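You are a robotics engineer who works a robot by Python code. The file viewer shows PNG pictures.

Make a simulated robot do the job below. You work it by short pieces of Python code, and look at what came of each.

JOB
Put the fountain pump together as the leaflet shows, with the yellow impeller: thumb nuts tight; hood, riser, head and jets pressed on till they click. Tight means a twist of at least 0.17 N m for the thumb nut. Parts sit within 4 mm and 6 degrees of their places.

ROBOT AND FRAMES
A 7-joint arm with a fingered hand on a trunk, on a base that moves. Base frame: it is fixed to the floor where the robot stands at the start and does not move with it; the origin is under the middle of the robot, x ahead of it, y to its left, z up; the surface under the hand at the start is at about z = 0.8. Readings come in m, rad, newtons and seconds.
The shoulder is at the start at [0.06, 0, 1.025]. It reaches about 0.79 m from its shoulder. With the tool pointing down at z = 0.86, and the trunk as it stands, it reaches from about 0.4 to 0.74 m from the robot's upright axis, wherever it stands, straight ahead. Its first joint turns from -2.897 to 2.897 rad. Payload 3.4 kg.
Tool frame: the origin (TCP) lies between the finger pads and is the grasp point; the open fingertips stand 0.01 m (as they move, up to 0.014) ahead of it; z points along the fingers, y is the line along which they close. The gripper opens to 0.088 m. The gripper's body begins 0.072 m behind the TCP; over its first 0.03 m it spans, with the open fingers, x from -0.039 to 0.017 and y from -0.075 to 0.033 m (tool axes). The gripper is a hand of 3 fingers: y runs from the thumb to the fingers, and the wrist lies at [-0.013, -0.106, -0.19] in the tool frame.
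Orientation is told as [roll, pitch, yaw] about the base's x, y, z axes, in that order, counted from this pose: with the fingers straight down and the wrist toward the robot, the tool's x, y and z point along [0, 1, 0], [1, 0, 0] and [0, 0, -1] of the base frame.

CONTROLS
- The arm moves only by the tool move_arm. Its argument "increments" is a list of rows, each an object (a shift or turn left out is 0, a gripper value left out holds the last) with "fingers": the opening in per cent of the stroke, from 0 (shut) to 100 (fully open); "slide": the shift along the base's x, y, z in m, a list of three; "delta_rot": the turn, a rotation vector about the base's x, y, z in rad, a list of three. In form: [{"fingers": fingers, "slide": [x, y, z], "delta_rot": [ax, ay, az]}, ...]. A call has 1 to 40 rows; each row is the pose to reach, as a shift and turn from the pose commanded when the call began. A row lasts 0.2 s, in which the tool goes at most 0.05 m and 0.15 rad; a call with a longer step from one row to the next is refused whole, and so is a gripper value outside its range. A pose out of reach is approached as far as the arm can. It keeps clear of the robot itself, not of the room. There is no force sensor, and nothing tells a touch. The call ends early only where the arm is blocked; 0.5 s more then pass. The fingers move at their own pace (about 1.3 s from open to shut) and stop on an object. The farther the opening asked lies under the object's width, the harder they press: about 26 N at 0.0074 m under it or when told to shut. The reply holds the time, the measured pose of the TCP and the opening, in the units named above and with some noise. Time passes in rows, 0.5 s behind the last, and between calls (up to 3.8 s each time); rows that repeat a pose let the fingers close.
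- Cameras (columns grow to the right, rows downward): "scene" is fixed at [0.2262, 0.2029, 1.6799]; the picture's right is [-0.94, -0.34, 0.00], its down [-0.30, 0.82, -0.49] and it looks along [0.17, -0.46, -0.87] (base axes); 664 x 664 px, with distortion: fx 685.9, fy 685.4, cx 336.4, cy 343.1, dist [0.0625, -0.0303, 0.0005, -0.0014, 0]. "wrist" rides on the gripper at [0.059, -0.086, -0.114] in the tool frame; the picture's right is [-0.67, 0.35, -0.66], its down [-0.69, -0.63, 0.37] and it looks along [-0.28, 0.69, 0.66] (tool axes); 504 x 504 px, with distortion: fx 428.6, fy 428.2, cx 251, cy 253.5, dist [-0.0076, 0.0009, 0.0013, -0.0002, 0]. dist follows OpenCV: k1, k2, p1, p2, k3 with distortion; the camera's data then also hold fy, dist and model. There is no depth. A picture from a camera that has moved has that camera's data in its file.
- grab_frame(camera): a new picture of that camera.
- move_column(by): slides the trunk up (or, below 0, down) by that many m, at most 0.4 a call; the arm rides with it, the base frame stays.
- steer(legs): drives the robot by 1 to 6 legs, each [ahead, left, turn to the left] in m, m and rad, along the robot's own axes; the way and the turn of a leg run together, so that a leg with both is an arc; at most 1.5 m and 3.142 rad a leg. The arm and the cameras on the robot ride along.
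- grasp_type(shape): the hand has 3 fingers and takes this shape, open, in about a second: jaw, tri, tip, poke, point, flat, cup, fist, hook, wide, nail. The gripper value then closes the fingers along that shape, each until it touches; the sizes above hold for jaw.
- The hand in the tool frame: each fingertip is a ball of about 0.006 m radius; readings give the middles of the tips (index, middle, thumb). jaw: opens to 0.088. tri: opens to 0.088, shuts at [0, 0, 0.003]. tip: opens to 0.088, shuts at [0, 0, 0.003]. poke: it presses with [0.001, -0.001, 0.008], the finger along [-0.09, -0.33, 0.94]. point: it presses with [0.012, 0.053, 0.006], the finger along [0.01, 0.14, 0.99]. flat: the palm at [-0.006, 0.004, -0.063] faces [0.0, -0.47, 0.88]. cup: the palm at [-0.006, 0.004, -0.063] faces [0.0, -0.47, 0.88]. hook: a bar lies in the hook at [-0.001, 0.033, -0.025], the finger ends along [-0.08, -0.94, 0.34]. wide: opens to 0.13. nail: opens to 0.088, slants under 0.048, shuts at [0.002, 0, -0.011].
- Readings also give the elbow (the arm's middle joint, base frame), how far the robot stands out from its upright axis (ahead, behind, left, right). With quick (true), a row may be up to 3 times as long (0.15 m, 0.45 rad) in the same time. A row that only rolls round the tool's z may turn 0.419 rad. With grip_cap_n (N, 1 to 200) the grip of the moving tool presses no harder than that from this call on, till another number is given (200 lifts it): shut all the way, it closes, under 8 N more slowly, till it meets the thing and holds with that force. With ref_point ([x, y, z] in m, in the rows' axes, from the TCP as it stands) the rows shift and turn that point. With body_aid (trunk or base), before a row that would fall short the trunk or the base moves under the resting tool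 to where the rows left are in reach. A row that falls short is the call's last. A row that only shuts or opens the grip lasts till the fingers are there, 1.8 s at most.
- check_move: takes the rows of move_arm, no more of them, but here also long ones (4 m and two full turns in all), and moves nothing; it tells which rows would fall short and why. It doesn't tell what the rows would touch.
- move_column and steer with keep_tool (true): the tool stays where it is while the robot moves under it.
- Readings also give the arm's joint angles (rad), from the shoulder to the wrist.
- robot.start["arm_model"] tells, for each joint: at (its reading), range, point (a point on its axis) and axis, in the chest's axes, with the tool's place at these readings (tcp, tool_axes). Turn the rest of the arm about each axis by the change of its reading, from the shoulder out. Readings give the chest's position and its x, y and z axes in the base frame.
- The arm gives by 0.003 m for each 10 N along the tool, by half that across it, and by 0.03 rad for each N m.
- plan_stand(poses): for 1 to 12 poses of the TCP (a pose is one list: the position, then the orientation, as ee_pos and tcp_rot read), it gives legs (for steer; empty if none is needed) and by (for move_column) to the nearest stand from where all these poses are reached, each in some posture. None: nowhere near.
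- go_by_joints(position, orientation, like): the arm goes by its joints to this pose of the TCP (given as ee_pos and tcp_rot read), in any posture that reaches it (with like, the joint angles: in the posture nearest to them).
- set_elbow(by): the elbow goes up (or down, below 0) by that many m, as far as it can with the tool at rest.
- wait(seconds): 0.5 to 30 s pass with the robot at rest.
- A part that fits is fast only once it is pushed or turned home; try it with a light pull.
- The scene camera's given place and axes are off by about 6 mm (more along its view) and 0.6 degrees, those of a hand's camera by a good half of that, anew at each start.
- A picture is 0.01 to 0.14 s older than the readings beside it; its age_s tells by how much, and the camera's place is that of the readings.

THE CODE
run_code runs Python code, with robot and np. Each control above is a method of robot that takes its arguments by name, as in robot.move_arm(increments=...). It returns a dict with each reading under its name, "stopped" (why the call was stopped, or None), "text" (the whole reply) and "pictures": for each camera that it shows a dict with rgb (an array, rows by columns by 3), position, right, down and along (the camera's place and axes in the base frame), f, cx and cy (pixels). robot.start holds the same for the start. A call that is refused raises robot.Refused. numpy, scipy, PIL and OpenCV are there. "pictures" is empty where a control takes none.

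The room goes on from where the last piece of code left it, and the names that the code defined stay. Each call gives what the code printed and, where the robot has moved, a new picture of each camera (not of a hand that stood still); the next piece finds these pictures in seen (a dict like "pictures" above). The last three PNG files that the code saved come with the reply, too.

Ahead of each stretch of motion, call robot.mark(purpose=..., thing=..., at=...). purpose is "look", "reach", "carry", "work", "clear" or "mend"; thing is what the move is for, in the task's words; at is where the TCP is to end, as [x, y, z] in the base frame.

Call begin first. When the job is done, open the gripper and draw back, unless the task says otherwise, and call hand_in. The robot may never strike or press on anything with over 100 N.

Request:
begin()

```text
The code runs in /workdir/runs/start0.
t: 0.0
ee_pos: [0.137, -0.3398, 1.0971]
tcp_rot: [-0.002, 0.0, -0.002]
gripper_width: 0.0874
shape: jaw
fingertips: [[0.0044, 0.0482, 0.0014], [-0.0088, 0.0499, 0.003], [-0.0003, -0.0496, 0.0004]]
joint angles: [-0.154, -0.44, -1.463, 1.646, 0.192, 1.381, -1.356]
elbow: [-0.0422, -0.0502, 1.2625]
trunk travel left (down, up): [-0.498, 0.092]
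robot x, y, heading: [-0.0004, -0.0008, 0.0]
stands out: [0.245, 0.245, 0.237, 0.395]
chest position: [-0.001, -0.0003, 1.0251]
chest axes: [[1.0, 0.0, 0.0011], [0.0, 1.0, 0.0], [-0.0011, 0.0, 1.0]]
at 0 s; pictures: scene, wrist
```

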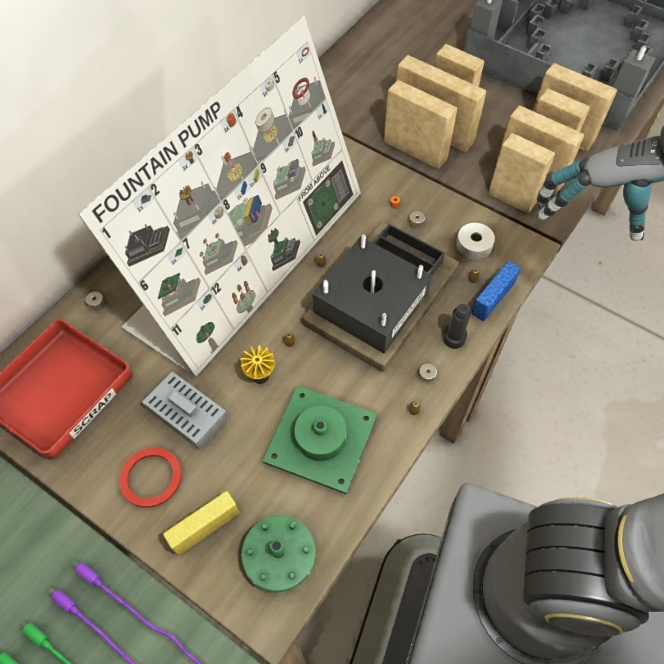

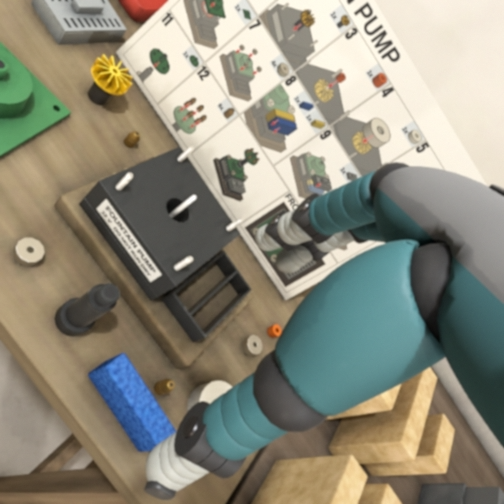

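```python
from PIL import Image
import cv2, json
print(robot.start.keys())
for k,v in robot.start.items():
    if k!='pictures': print(k, v)
for c,p in robot.start['pictures'].items():
    print(c,{k:(v if k!='rgb' else v.shape) for k,v in p.items()})
S=robot.start['pictures']['scene']; W=robot.start['pictures']['wrist']
def crop(img,x0,y0,x1,y1,s,name):
    c=img[y0:y1,x0:x1]
    c=cv2.resize(c,None,fx=s,fy=s,interpolation=cv2.INTER_CUBIC)
    Image.fromarray(c).save(name)
crop(S['rgb'],70,10,370,380,3.5,'leaf.png')
crop(W['rgb'],110,0,480,310,3.5,'leafw.png')
crop(S['rgb'],230,170,560,440,4,'base.png')
```

```text
dict_keys(['stopped', 'text', 't', 'ee_pos', 'tcp_rot', 'gripper_width', 'shape', 'fingertips', 'joint angles', 'elbow', 'trunk travel left (down, up)', 'robot x, y, heading', 'stands out', 'chest position', 'chest axes', 'pictures', 'arm_model'])
stopped None
text t: 0.0
ee_pos: [0.137, -0.3398, 1.0971]
tcp_rot: [-0.002, 0.0, -0.002]
gripper_width: 0.0874
shape: jaw
fingertips: [[0.0044, 0.0482, 0.0014], [-0.0088, 0.0499, 0.003], [-0.0003, -0.0496, 0.0004]]
joint angles: [-0.154, -0.44, -1.463, 1.646, 0.192, 1.381, -1.356]
elbow: [-0.0422, -0.0502, 1.2625]
trunk travel left (down, up): [-0.498, 0.092]
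robot x, y, heading: [-0.0004, -0.0008, 0.0]
stands out: [0.245, 0.245, 0.237, 0.395]
chest position: [-0.001, -0.0003, 1.0251]
chest axes: [[1.0, 0.0, 0.0011], [0.0, 1.0, 0.0], [-0.0011, 0.0, 1.0]]
t 0.0
ee_pos [0.137, -0.3398, 1.0971]
tcp_rot [-0.002, 0.0, -0.002]
gripper_width 0.0874
shape jaw
fingertips [[0.0044, 0.0482, 0.0014], [-0.0088, 0.0499, 0.003], [-0.0003, -0.0496, 0.0004]]
joint angles [-0.154, -0.44, -1.463, 1.646, 0.192, 1.381, -1.356]
elbow [-0.0422, -0.0502, 1.2625]
trunk travel left (down, up) [-0.498, 0.092]
robot x, y, heading [-0.0004, -0.0008, 0.0]
stands out [0.245, 0.245, 0.237, 0.395]
chest position [-0.001, -0.0003, 1.0251]
chest axes [[1.0, 0.0, 0.0011], [0.0, 1.0, 0.0], [-0.0011, 0.0, 1.0]]
arm_model {'at': [-0.15307, -0.44017, -1.46171, 1.64637, 0.19129, 1.38143, -1.35542], 'range': [[-2.86234, 2.86234], [-1.46608, 2.05949], [-2.56563, 2.56563], [0.03491, 2.56563], [-2.86234, 2.86234], [-2.00713, 2.00713], [-3.00197, 3.00197]], 'point': [[0.061, 0.0, -0.1532], [0.0611, 0.0, 0.0003], [0.0283, -0.0051, 0.071], [-0.0397, -0.0501, 0.2375], [-0.0256, -0.1502, 0.2663], [0.0335, -0.3529, 0.2616], [0.0756, -0.3531, 0.2057]], 'axis': [[-0.0011, 0.0, -1.0], [-0.1526, 0.9883, 0.0002], [-0.4201, -0.065, 0.9051], [0.8726, 0.2447, 0.4226], [0.28, -0.9597, -0.0224], [0.7807, 0.214, 0.5872], [0.6014, -0.002, -0.7989]], 'slides': [False, False, False, False, False, False, False], 'tcp': [0.1394, -0.3407, 0.0717], 'tool_axes': [[0.001, 1.0, -0.0018], [1.0, -0.001, -0.0005], [-0.0005, -0.0018, -1.0]]}
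scene {'position': array([0.2262, 0.2029, 1.6799]), 'right': array([-0.9395, -0.3425,  0.    ]), 'down': array([-0.2978,  0.8169, -0.4939]), 'along': array([ 0.1691, -0.4641, -0.8695]), 'f': 685.9, 'cx': 336.4, 'cy': 343.1, 'fy': 685.4, 'dist': array([ 0.0625, -0.0303,  0.0005, -0.0014,  0.    ]), 'model': 'radial', 'age_s': 0.104, 'rgb': (664, 664, 3)}
wrist {'position': array([ 0.0506, -0.2827,  1.2107]), 'right': array([ 0.3459, -0.6706,  0.6563]), 'down': array([-0.6304, -0.6842, -0.3668]), 'along': array([ 0.695 , -0.2868, -0.6593]), 'f': 428.6, 'cx': 251.0, 'cy': 253.5, 'fy': 428.2, 'dist': array([-0.0076,  0.0009,  0.0013, -0.0002,  0.    ]), 'model': 'radial', 'age_s': 0.096, 'rgb': (504, 504, 3)}
at 0 s; pictures: leaf.png, leafw.png, base.png
```

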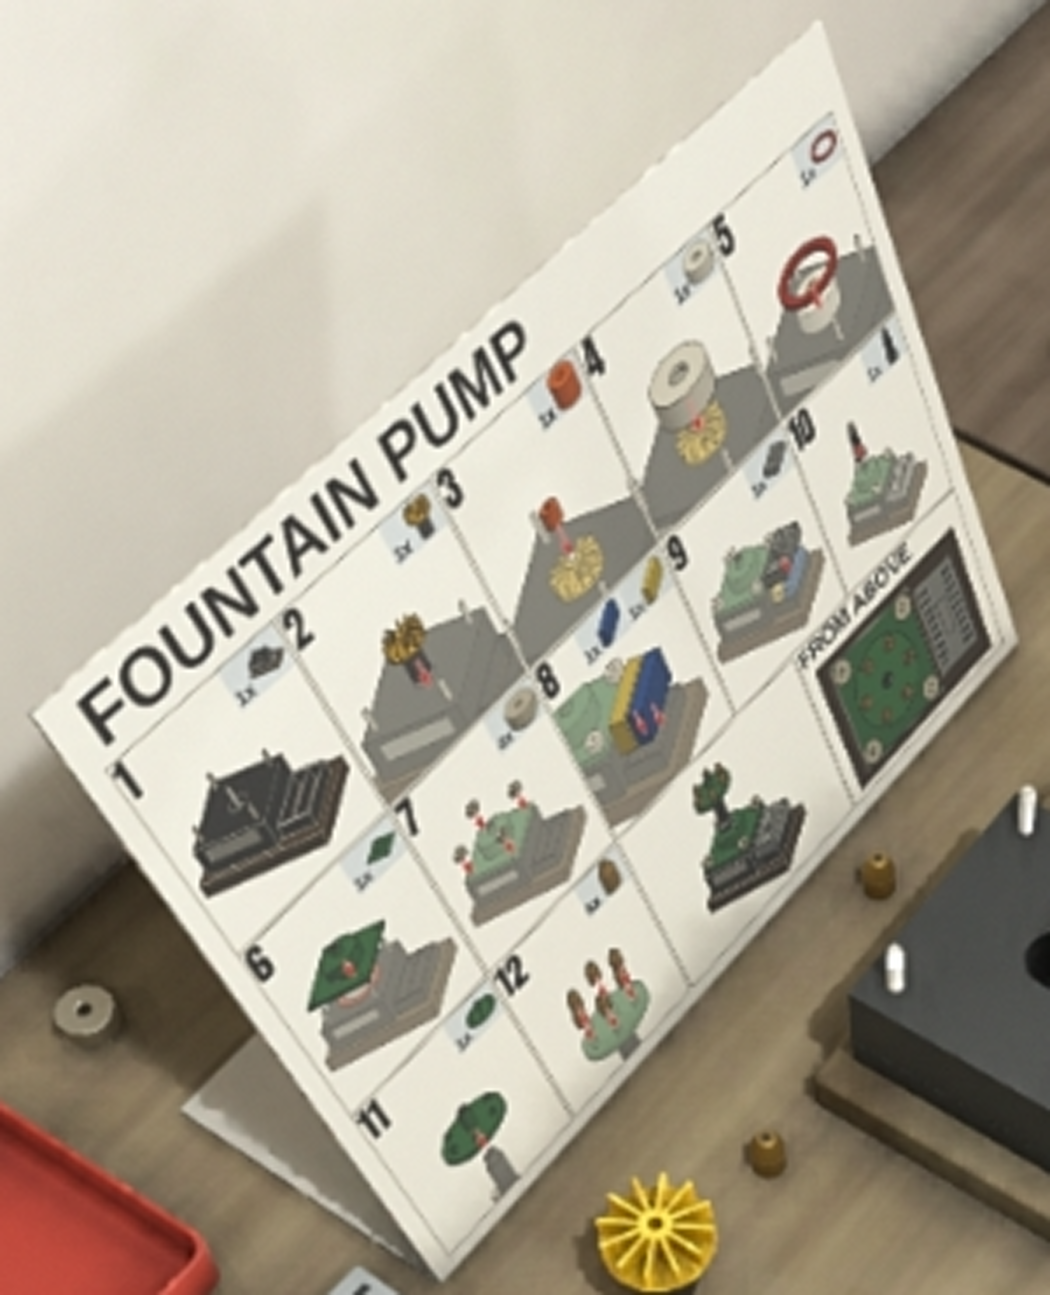

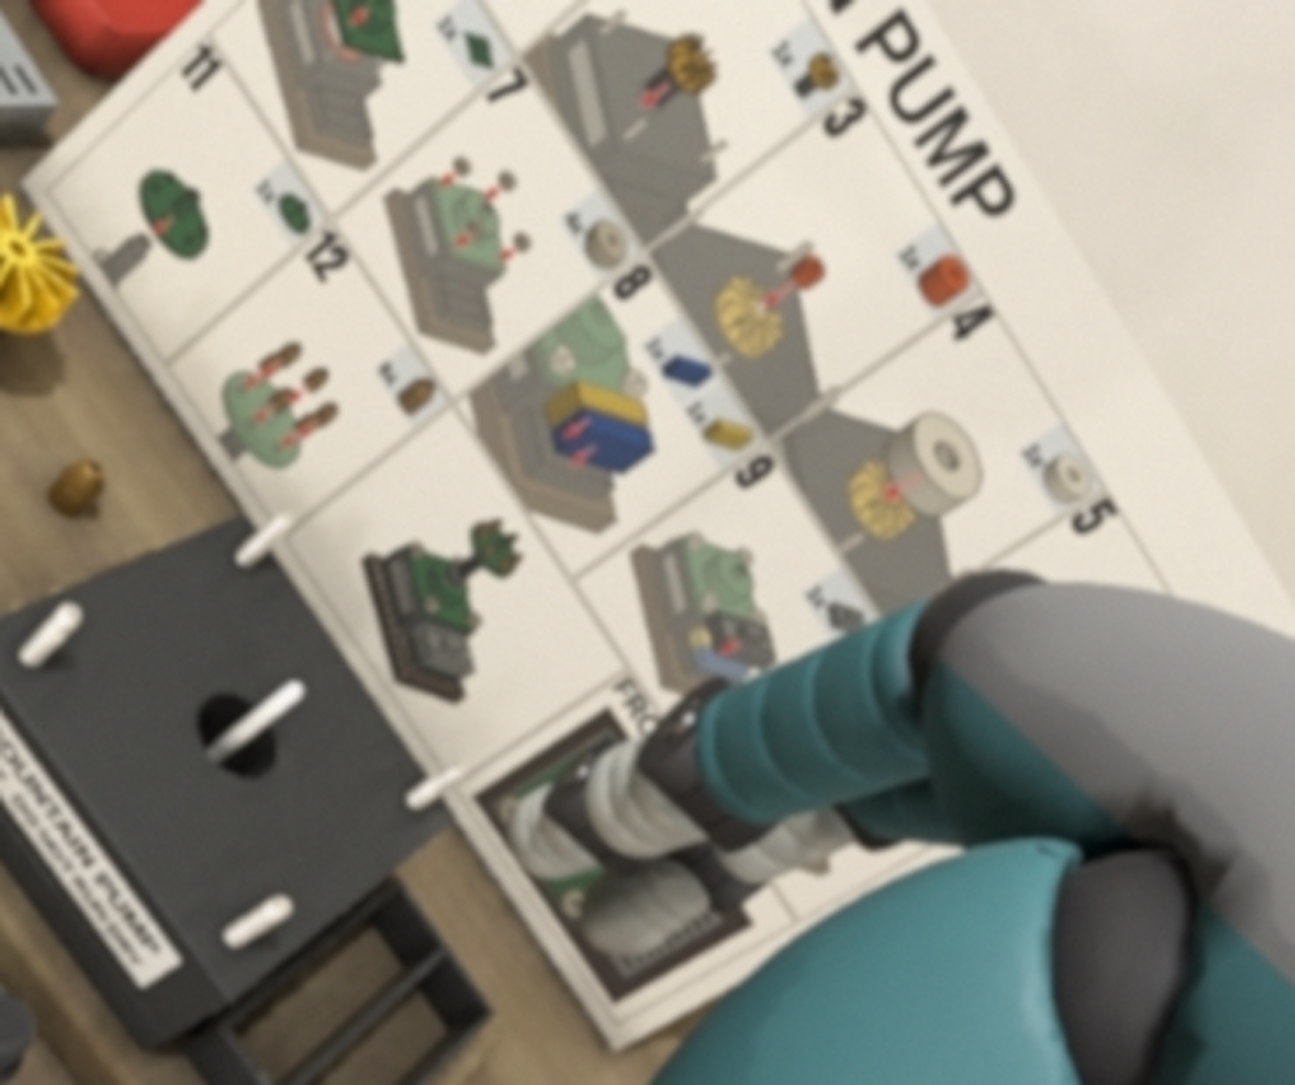

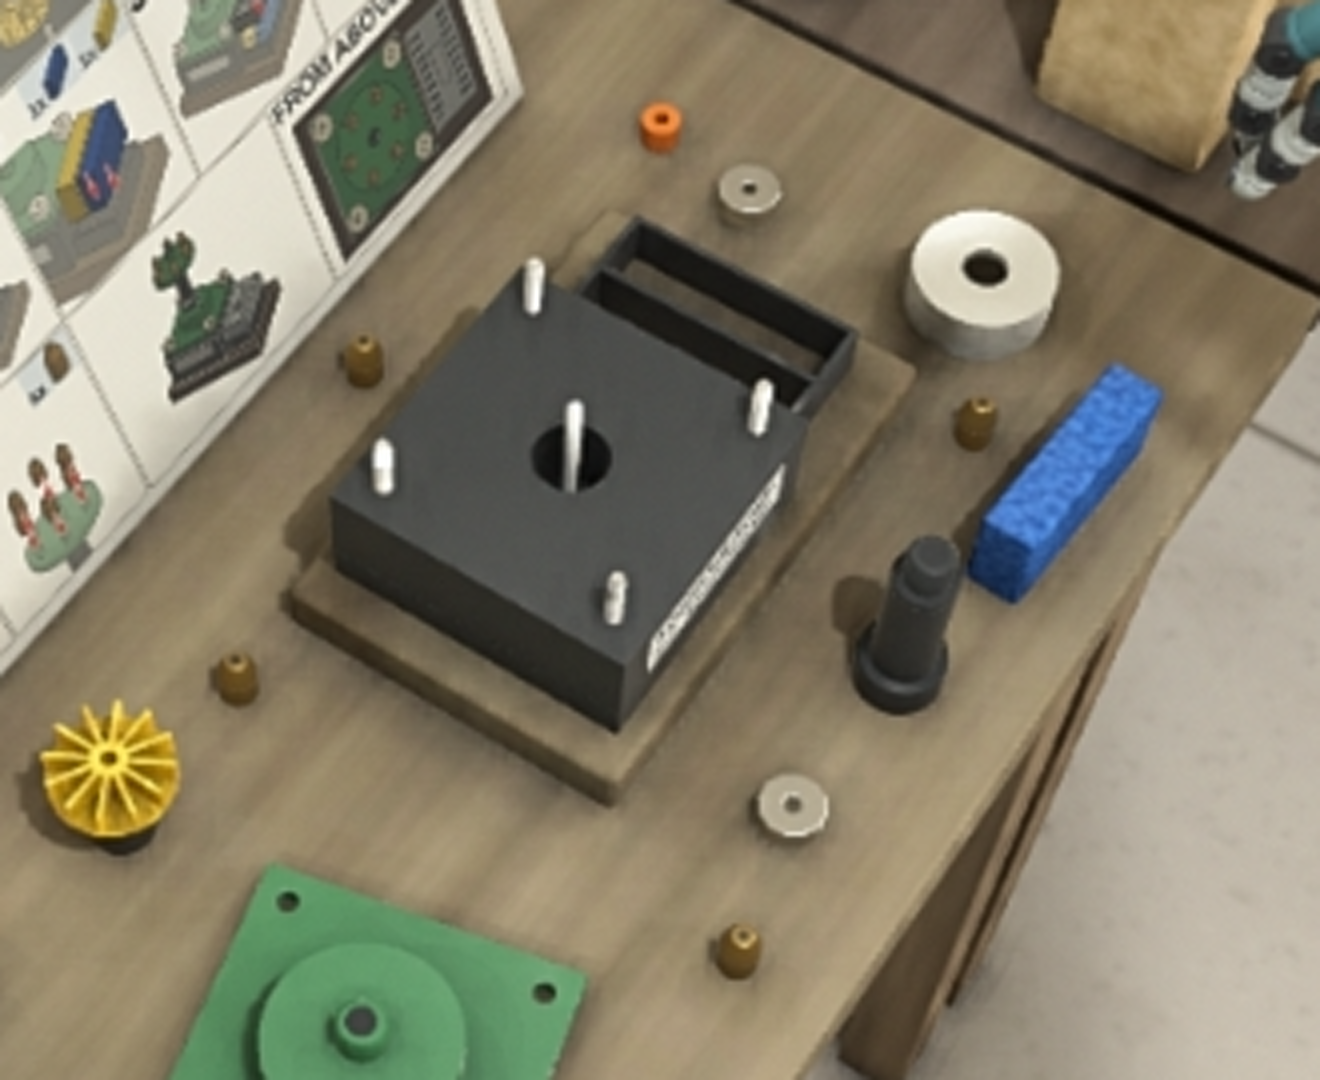

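```python
def grab(cam,n=8):
    ims=[];ps=[]
    for i in range(n):
        r=robot.grab_frame(camera=cam)
        p=r['pictures'][cam]; ims.append(p['rgb'].astype(np.float32)); ps.append(p)
    q=dict(ps[-1]); q['rgbf']=np.mean(ims,0); q['rgb']=np.clip(q['rgbf']+.5,0,255).astype(np.uint8)
    for k in ['position','right','down','along']:
        q[k]=np.mean([p[k] for p in ps],0)
    q['r']=r
    return q
S0=grab('scene',10); W0=grab('wrist',10)
print(S0['r']['text'])
def Kof(p): return np.array([[p['f'],0,p['cx']],[0,p['fy'],p['cy']],[0,0,1.]])
def Rof(p):
    R=np.array([p['right'],p['down'],p['along']]); u,s,vt=np.linalg.svd(R); return u@vt
def proj(p,X):
    X=np.atleast_2d(np.array(X,float)); c=(X-p['position'])@Rof(p).T
    x=c[:,0]/c[:,2]; y=c[:,1]/c[:,2]; k1,k2,p1,p2,k3=p['dist']; r2=x*x+y*y
    d=1+k1*r2+k2*r2*r2+k3*r2**3
    xd=x*d+2*p1*x*y+p2*(r2+2*x*x); yd=y*d+p1*(r2+2*y*y)+2*p2*x*y
    return np.stack([p['f']*xd+p['cx'],p['fy']*yd+p['cy']],1)
def ray(p,uv):
    uv=np.atleast_2d(np.array(uv,float))
    n=cv2.undistortPoints(uv.reshape(-1,1,2),Kof(p),np.array(p['dist'],float)).reshape(-1,2)
    d=np.c_[n,np.ones(len(n))]@Rof(p); return d/np.linalg.norm(d,axis=1,keepdims=True)
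def onz(p,uv,z):
    d=ray(p,uv); t=(z-p['position'][2])/d[:,2]; return np.squeeze(p['position']+d*t[:,None])
def tri(obs):
    A=np.zeros((3,3));b=np.zeros(3)
    for p,uv in obs:
        d=ray(p,uv)[0]; M=np.eye(3)-np.outer(d,d); A+=M; b+=M@p['position']
    X=np.linalg.solve(A,b)
    return X,[np.round(proj(p,X)[0]-uv,2) for p,uv in obs]
def ortho(p,z,x0,x1,y0,y1,res):
    xs=np.arange(x1,x0,-res); ys=np.arange(y1,y0,-res)
    XX,YY=np.meshgrid(xs,ys,indexing='ij')
    uv=proj(p,np.c_[XX.ravel(),YY.ravel(),np.full(XX.size,z)]).astype(np.float32)
    return cv2.remap(p['rgb'],uv[:,0].reshape(XX.shape),uv[:,1].reshape(XX.shape),cv2.INTER_CUBIC)
src=np.float32([[79.5,214],[304,16],[361,194],[196,376]])
dst=np.float32([[0,0],[1500,0],[1500,1100],[0,1100]])
H=cv2.getPerspectiveTransform(src,dst)
Image.fromarray(cv2.warpPerspective(S0['rgb'],H,(1500,1100),flags=cv2.INTER_LANCZOS4)).save('leaf.png')
o=ortho(S0,0.8,0.1,0.85,-0.75,0.25,0.00075)
Image.fromarray(o).save('top.png')
crop(W0['rgb'],0,0,504,504,2.5,'w.png')
```

```text
taken
at 0 s; pictures: leaf.png, top.png, w.png
```

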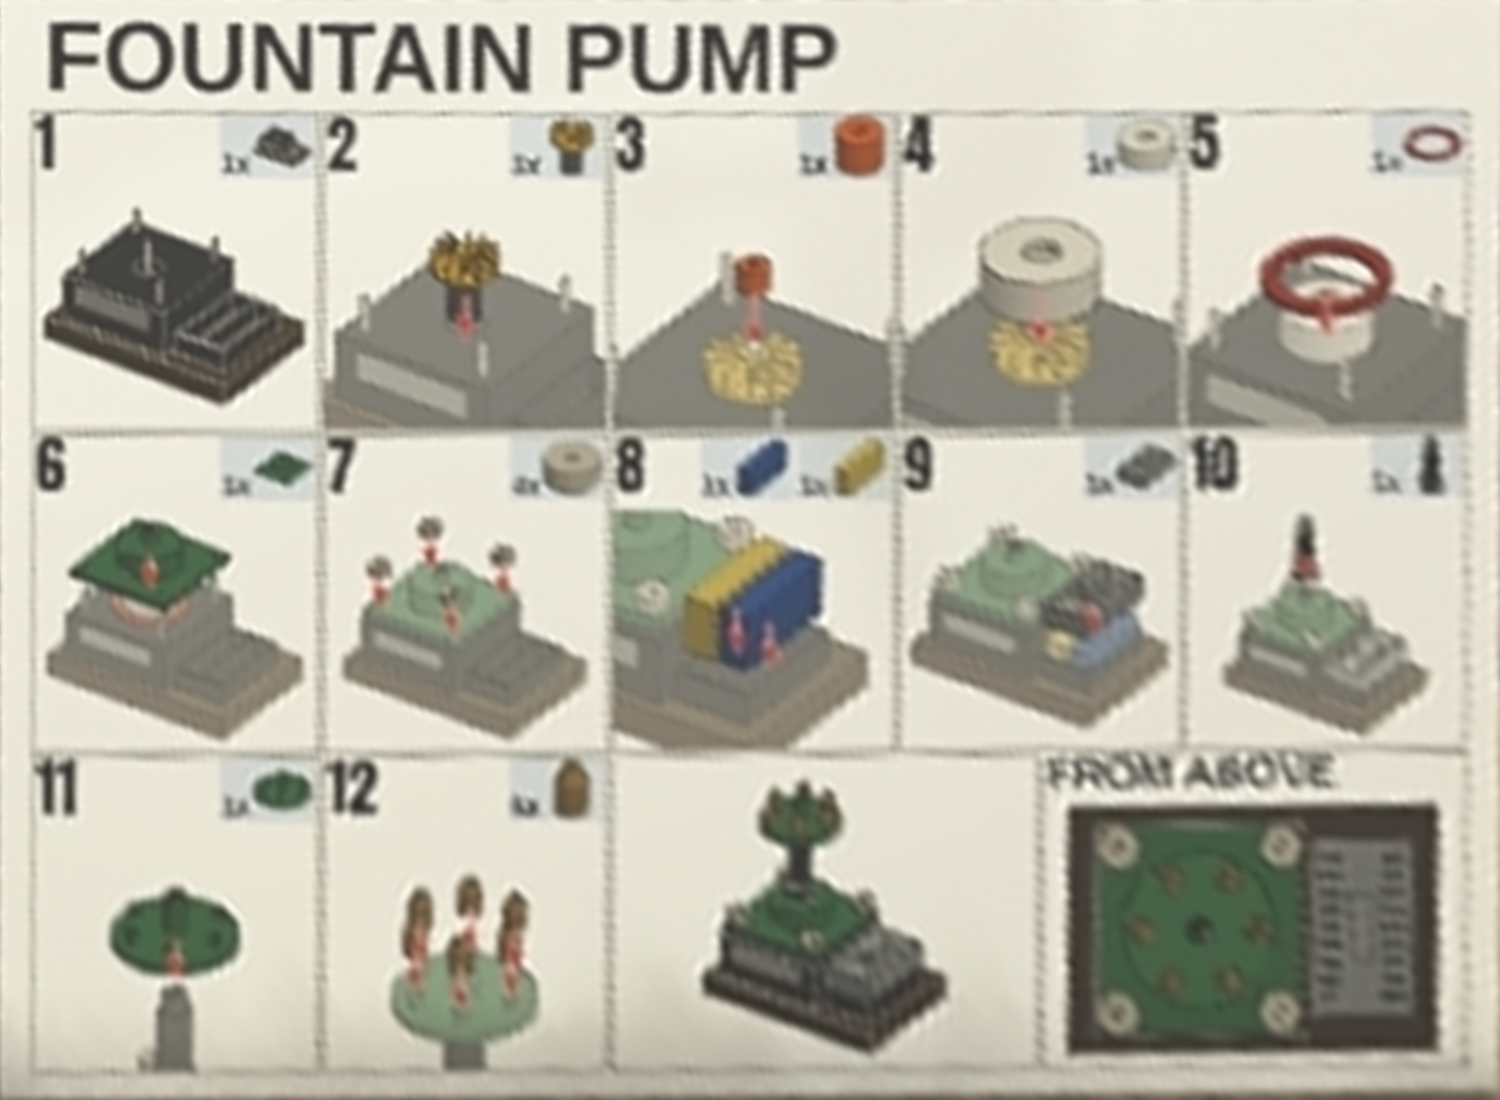

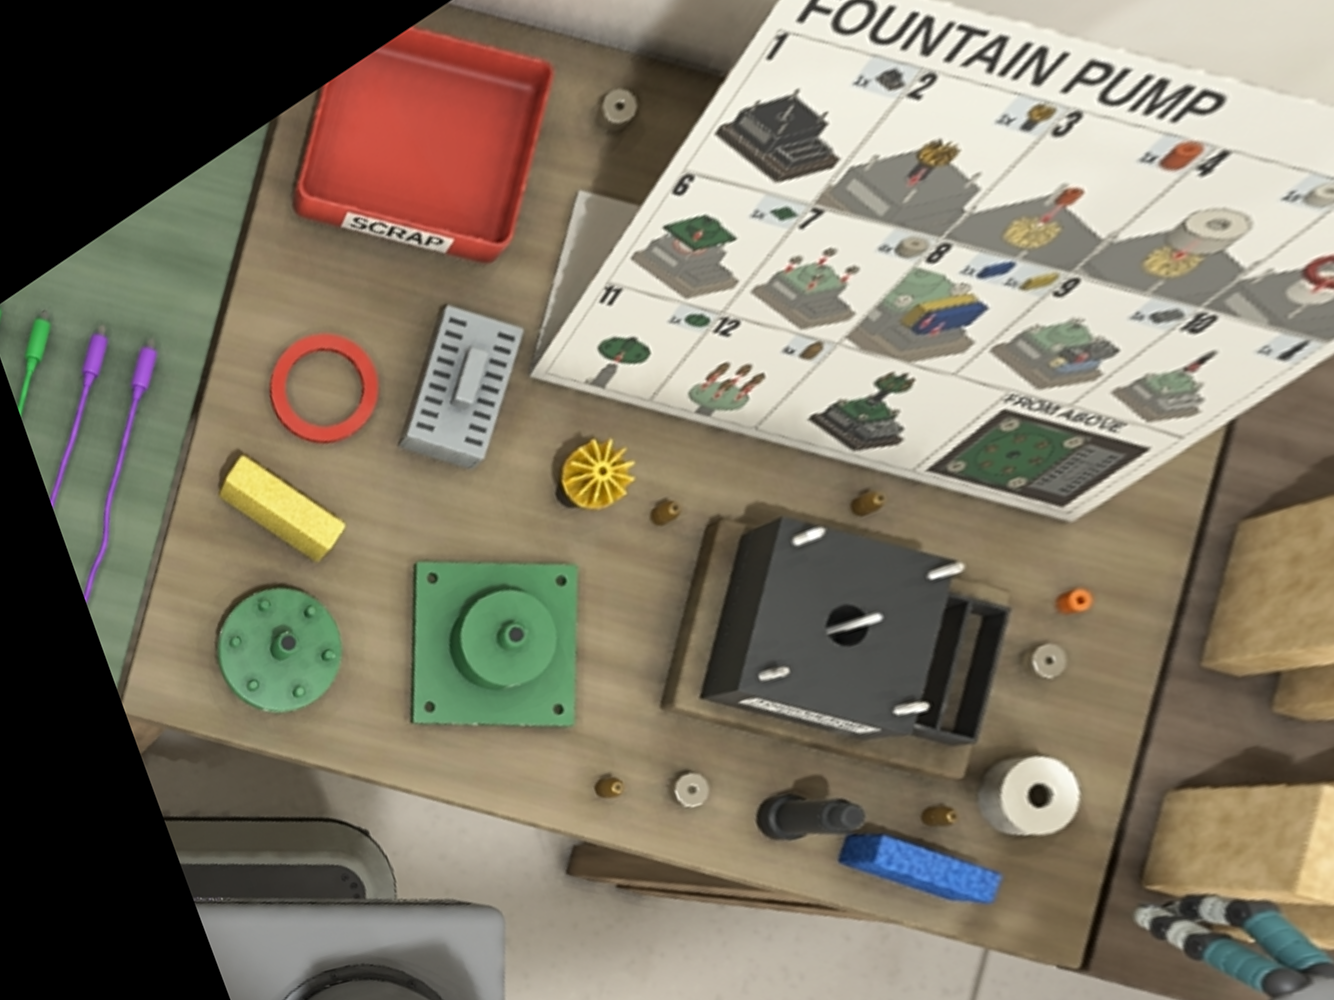

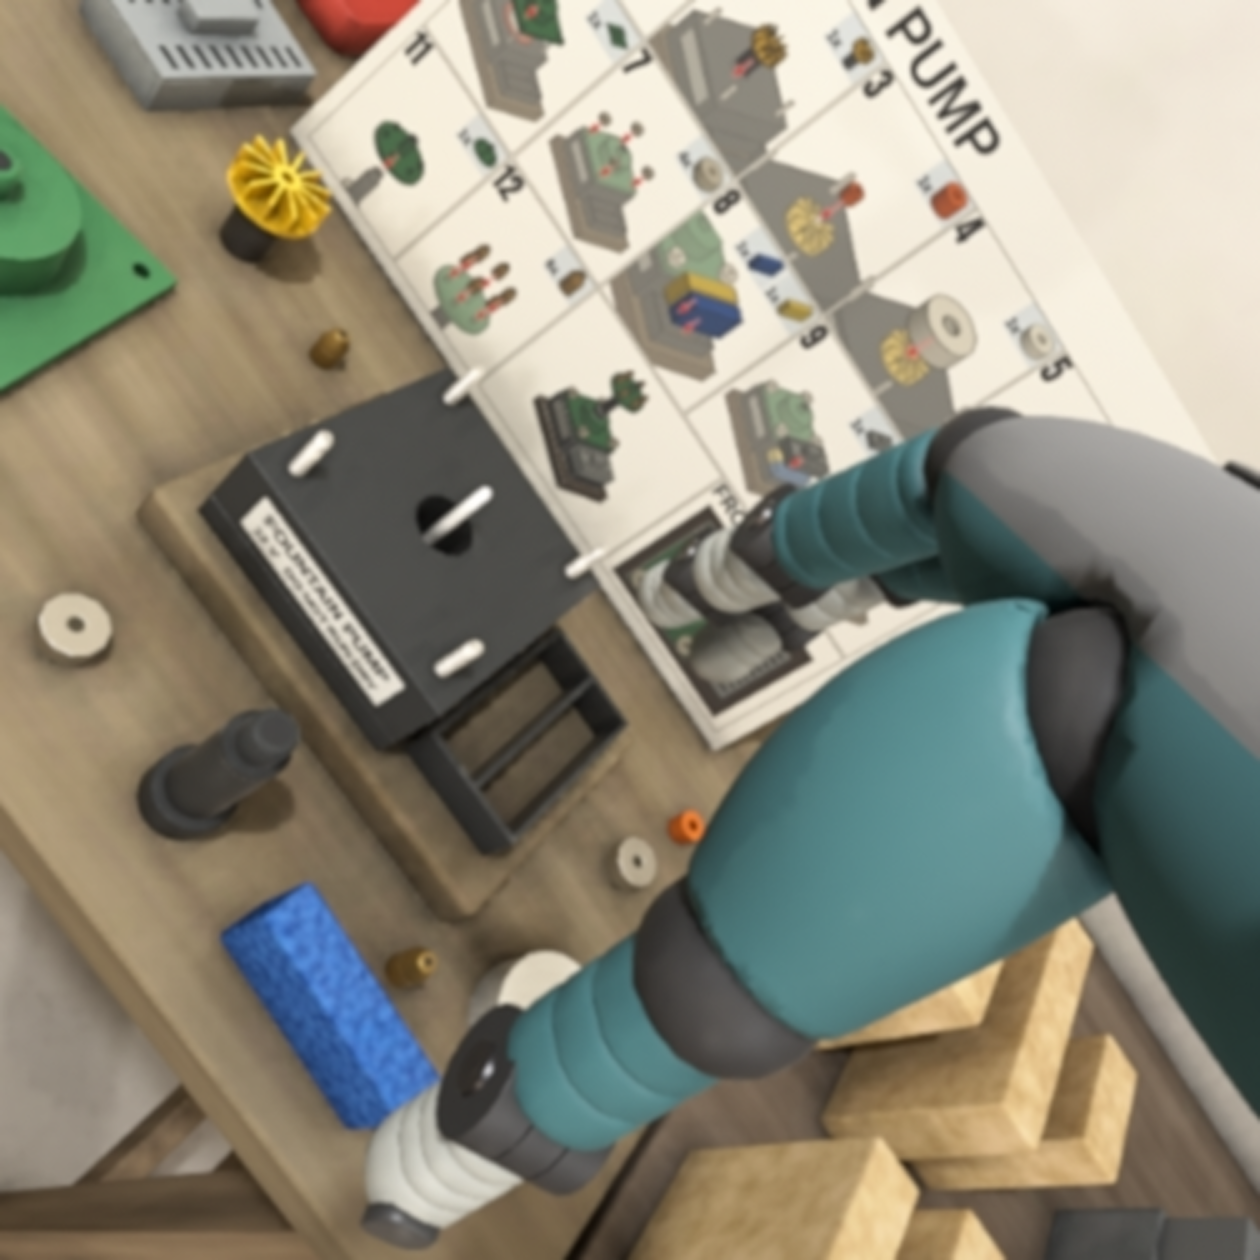

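```python
from PIL import ImageDraw
def zoom(p,x0,y0,x1,y1,s,name=None,marks=None,step=10,gamma=1.0,lines=None):
    img=p['rgb']
    M=np.array([[s,0,-x0*s],[0,s,-y0*s]],float)
    c=cv2.warpAffine(img,M,(int((x1-x0)*s),int((y1-y0)*s)),flags=cv2.INTER_CUBIC)
    if gamma!=1: c=(255*(c/255.)**gamma).astype(np.uint8)
    im=Image.fromarray(c); d=ImageDraw.Draw(im)
    if step:
        for x in range(int(np.ceil(x0/step))*step,int(x1),step):
            d.line([((x-x0)*s,0),((x-x0)*s,6)],fill=(255,0,255)); d.text(((x-x0)*s+1,7),str(x),fill=(255,0,255))
        for y in range(int(np.ceil(y0/step))*step,int(y1),step):
            d.line([(0,(y-y0)*s),(6,(y-y0)*s)],fill=(255,0,255)); d.text((8,(y-y0)*s-4),str(y),fill=(255,0,255))
    if marks is not None:
        for u,v in marks:
            a,b=(u-x0)*s,(v-y0)*s; d.line([(a-4,b),(a+4,b)],fill=(255,0,0)); d.line([(a,b-4),(a,b+4)],fill=(255,0,0))
    if lines is not None:
        for L in lines:
            d.line([((u-x0)*s,(v-y0)*s) for u,v in L],fill=(0,255,255))
    if name: im.save(name)
    return im
zoom(S0,290,180,530,430,5,'a.png',gamma=0.8)
zoom(S0,100,330,400,610,4.5,'b.png',gamma=0.9)
zoom(S0,0,230,230,470,5,'c.png',gamma=0.7)
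```

```text
at 0 s; pictures: a.png, b.png, c.png
```

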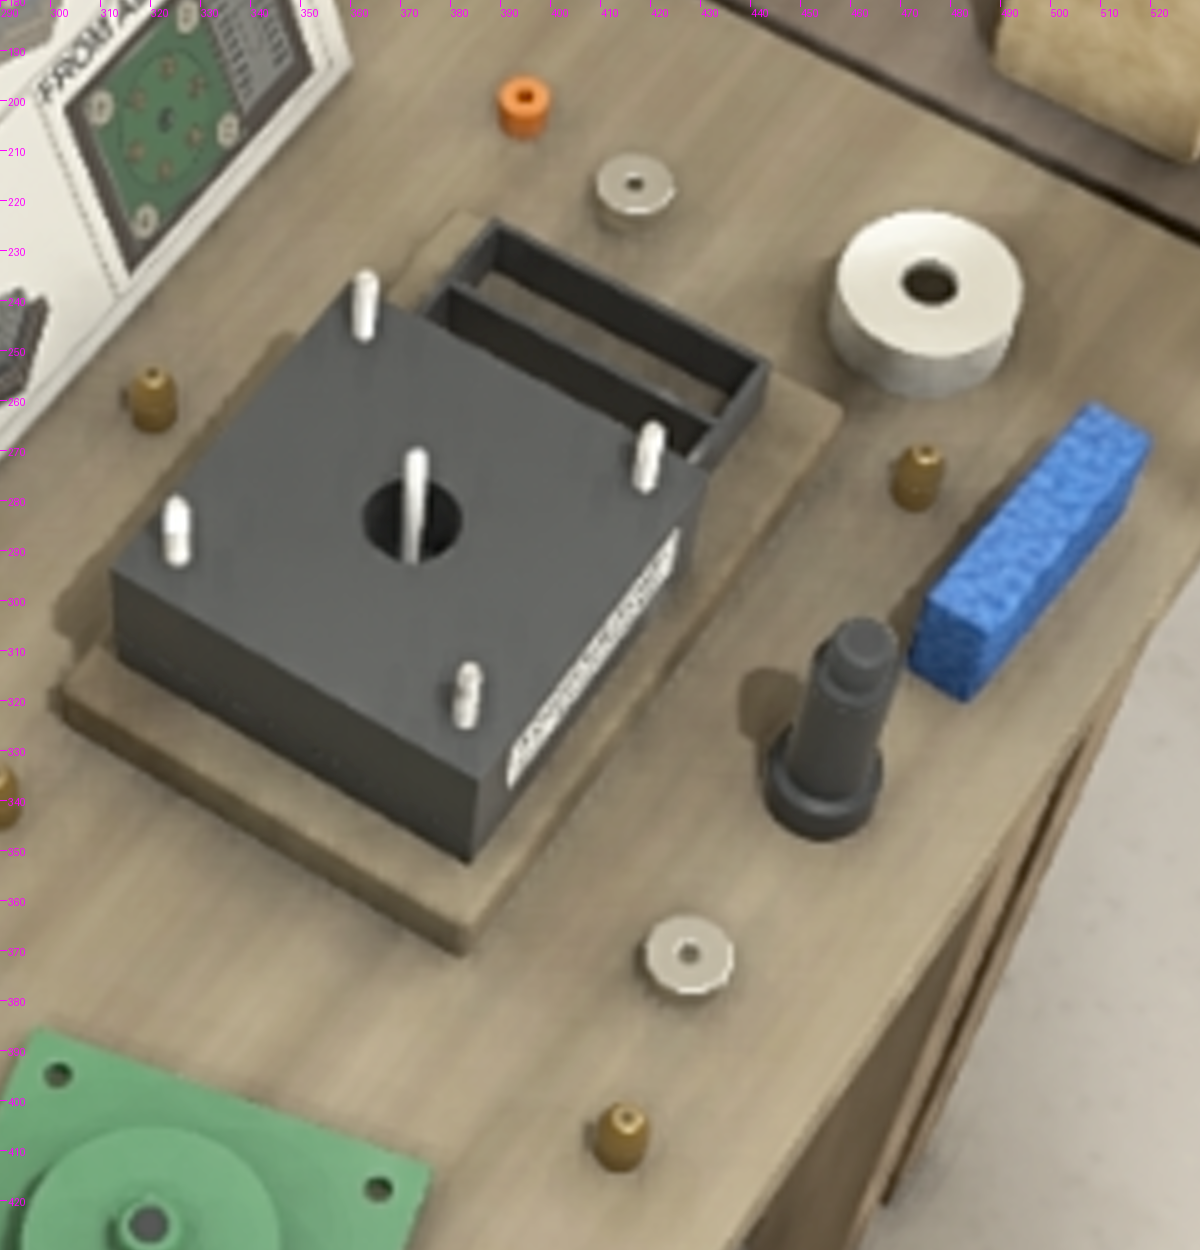

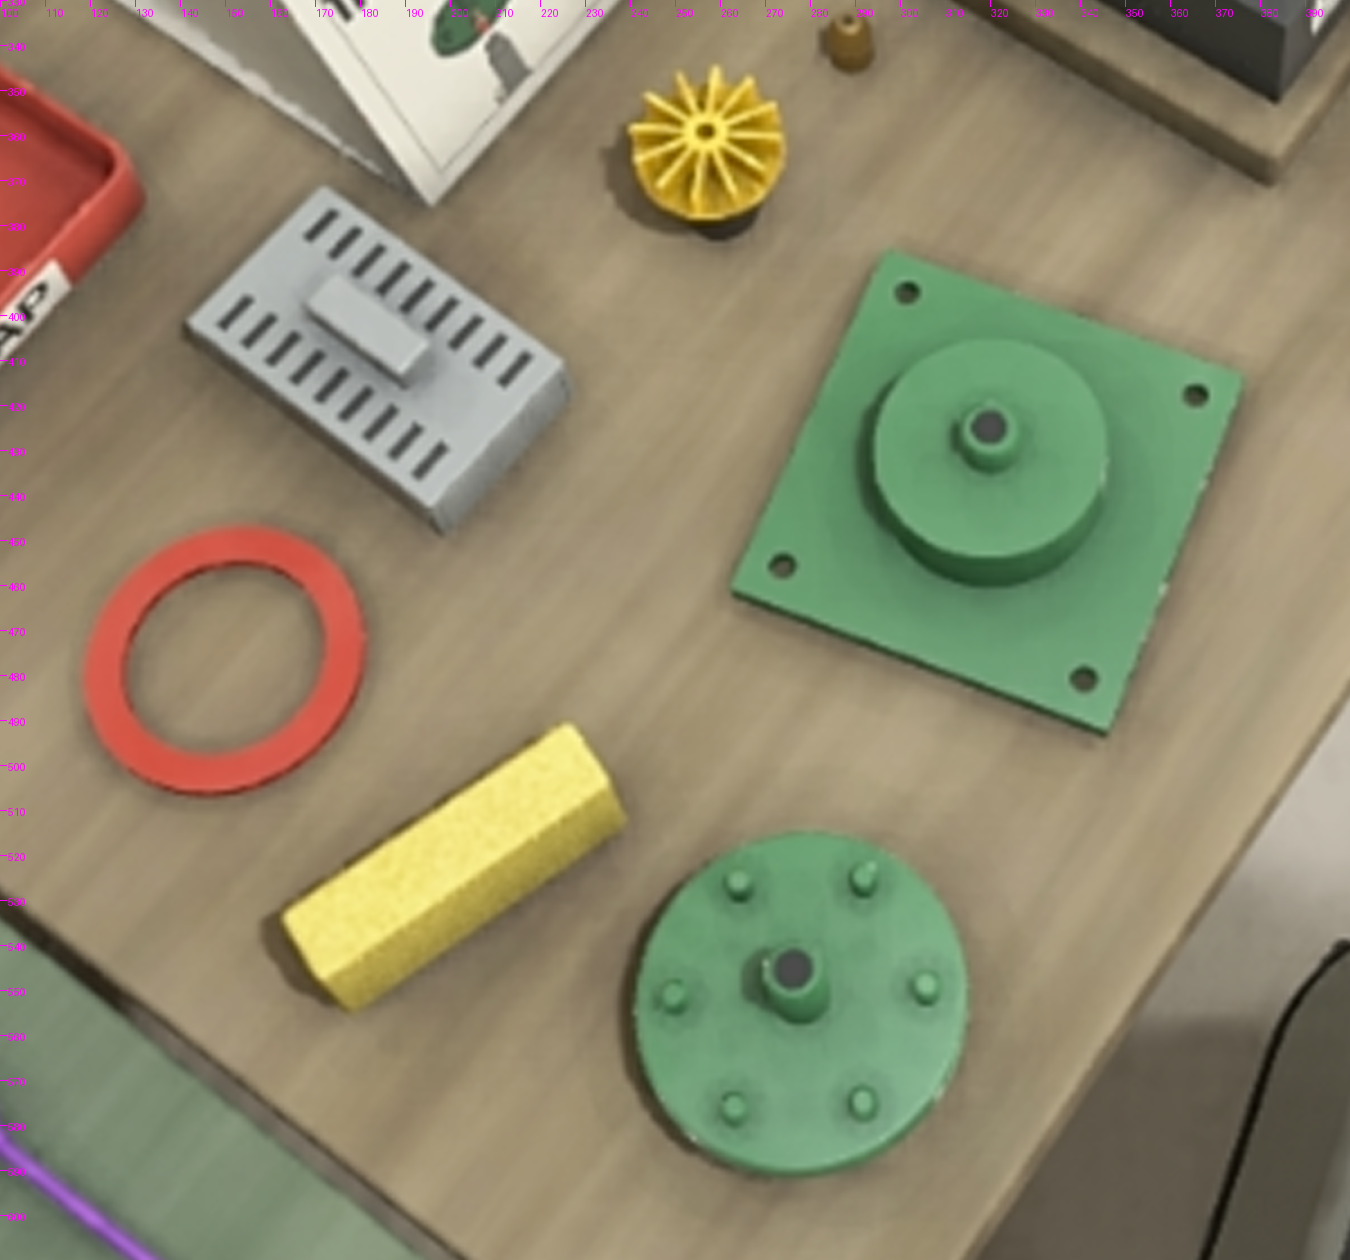

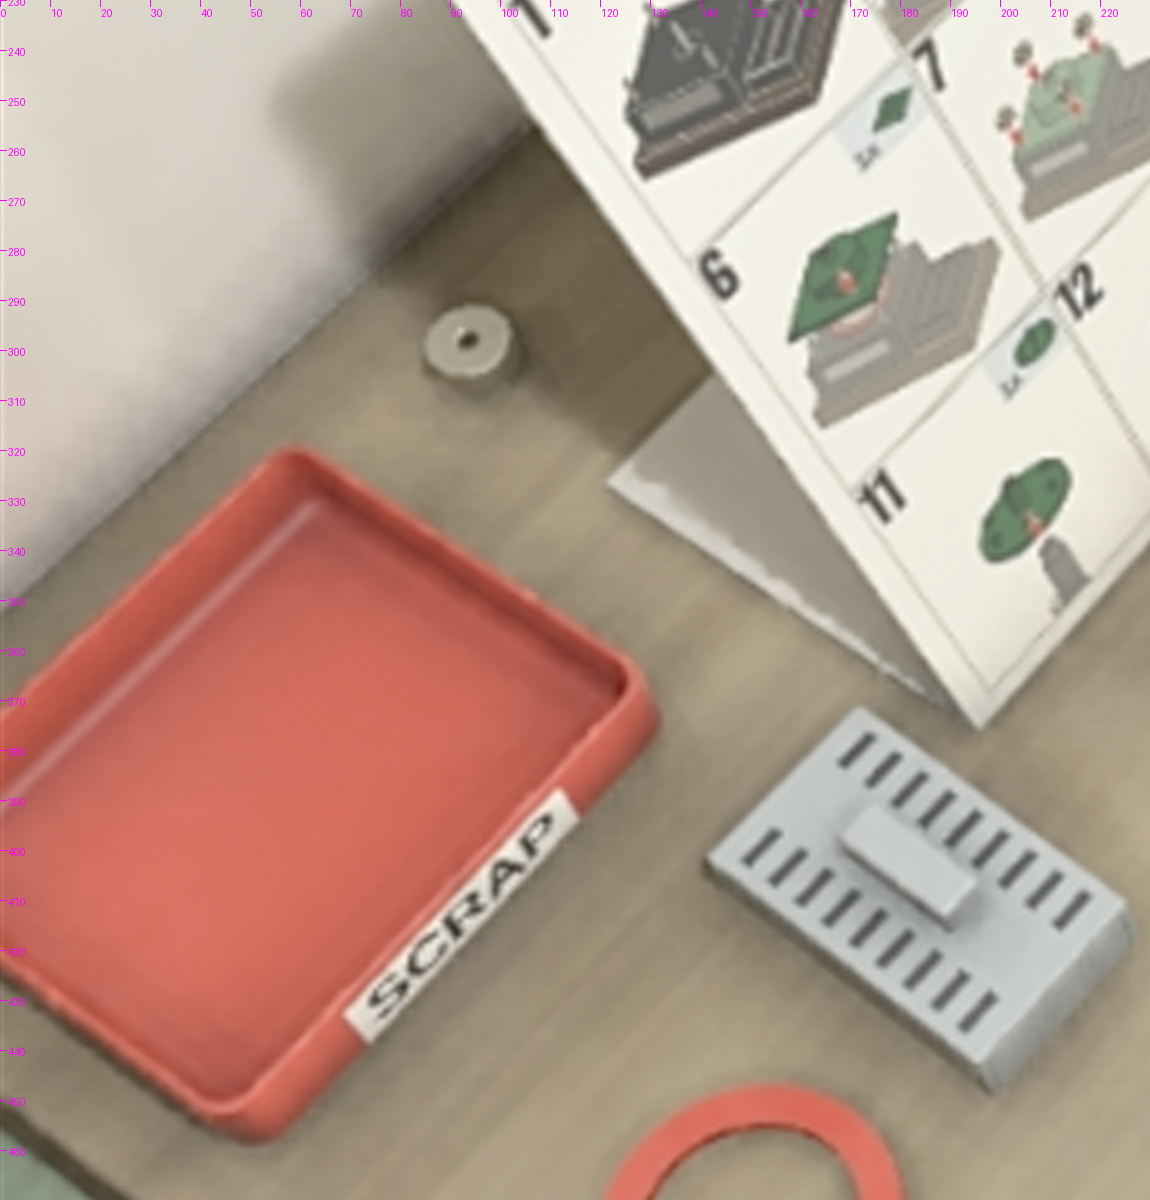

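```python
zoom(W0,0,0,260,260,5,'a.png',gamma=0.8)
zoom(W0,40,200,300,460,5,'b.png',gamma=0.8)
zoom(S0,480,100,664,260,6,'c.png',gamma=0.8)
```

```text
at 0 s; pictures: a.png, b.png, c.png
```

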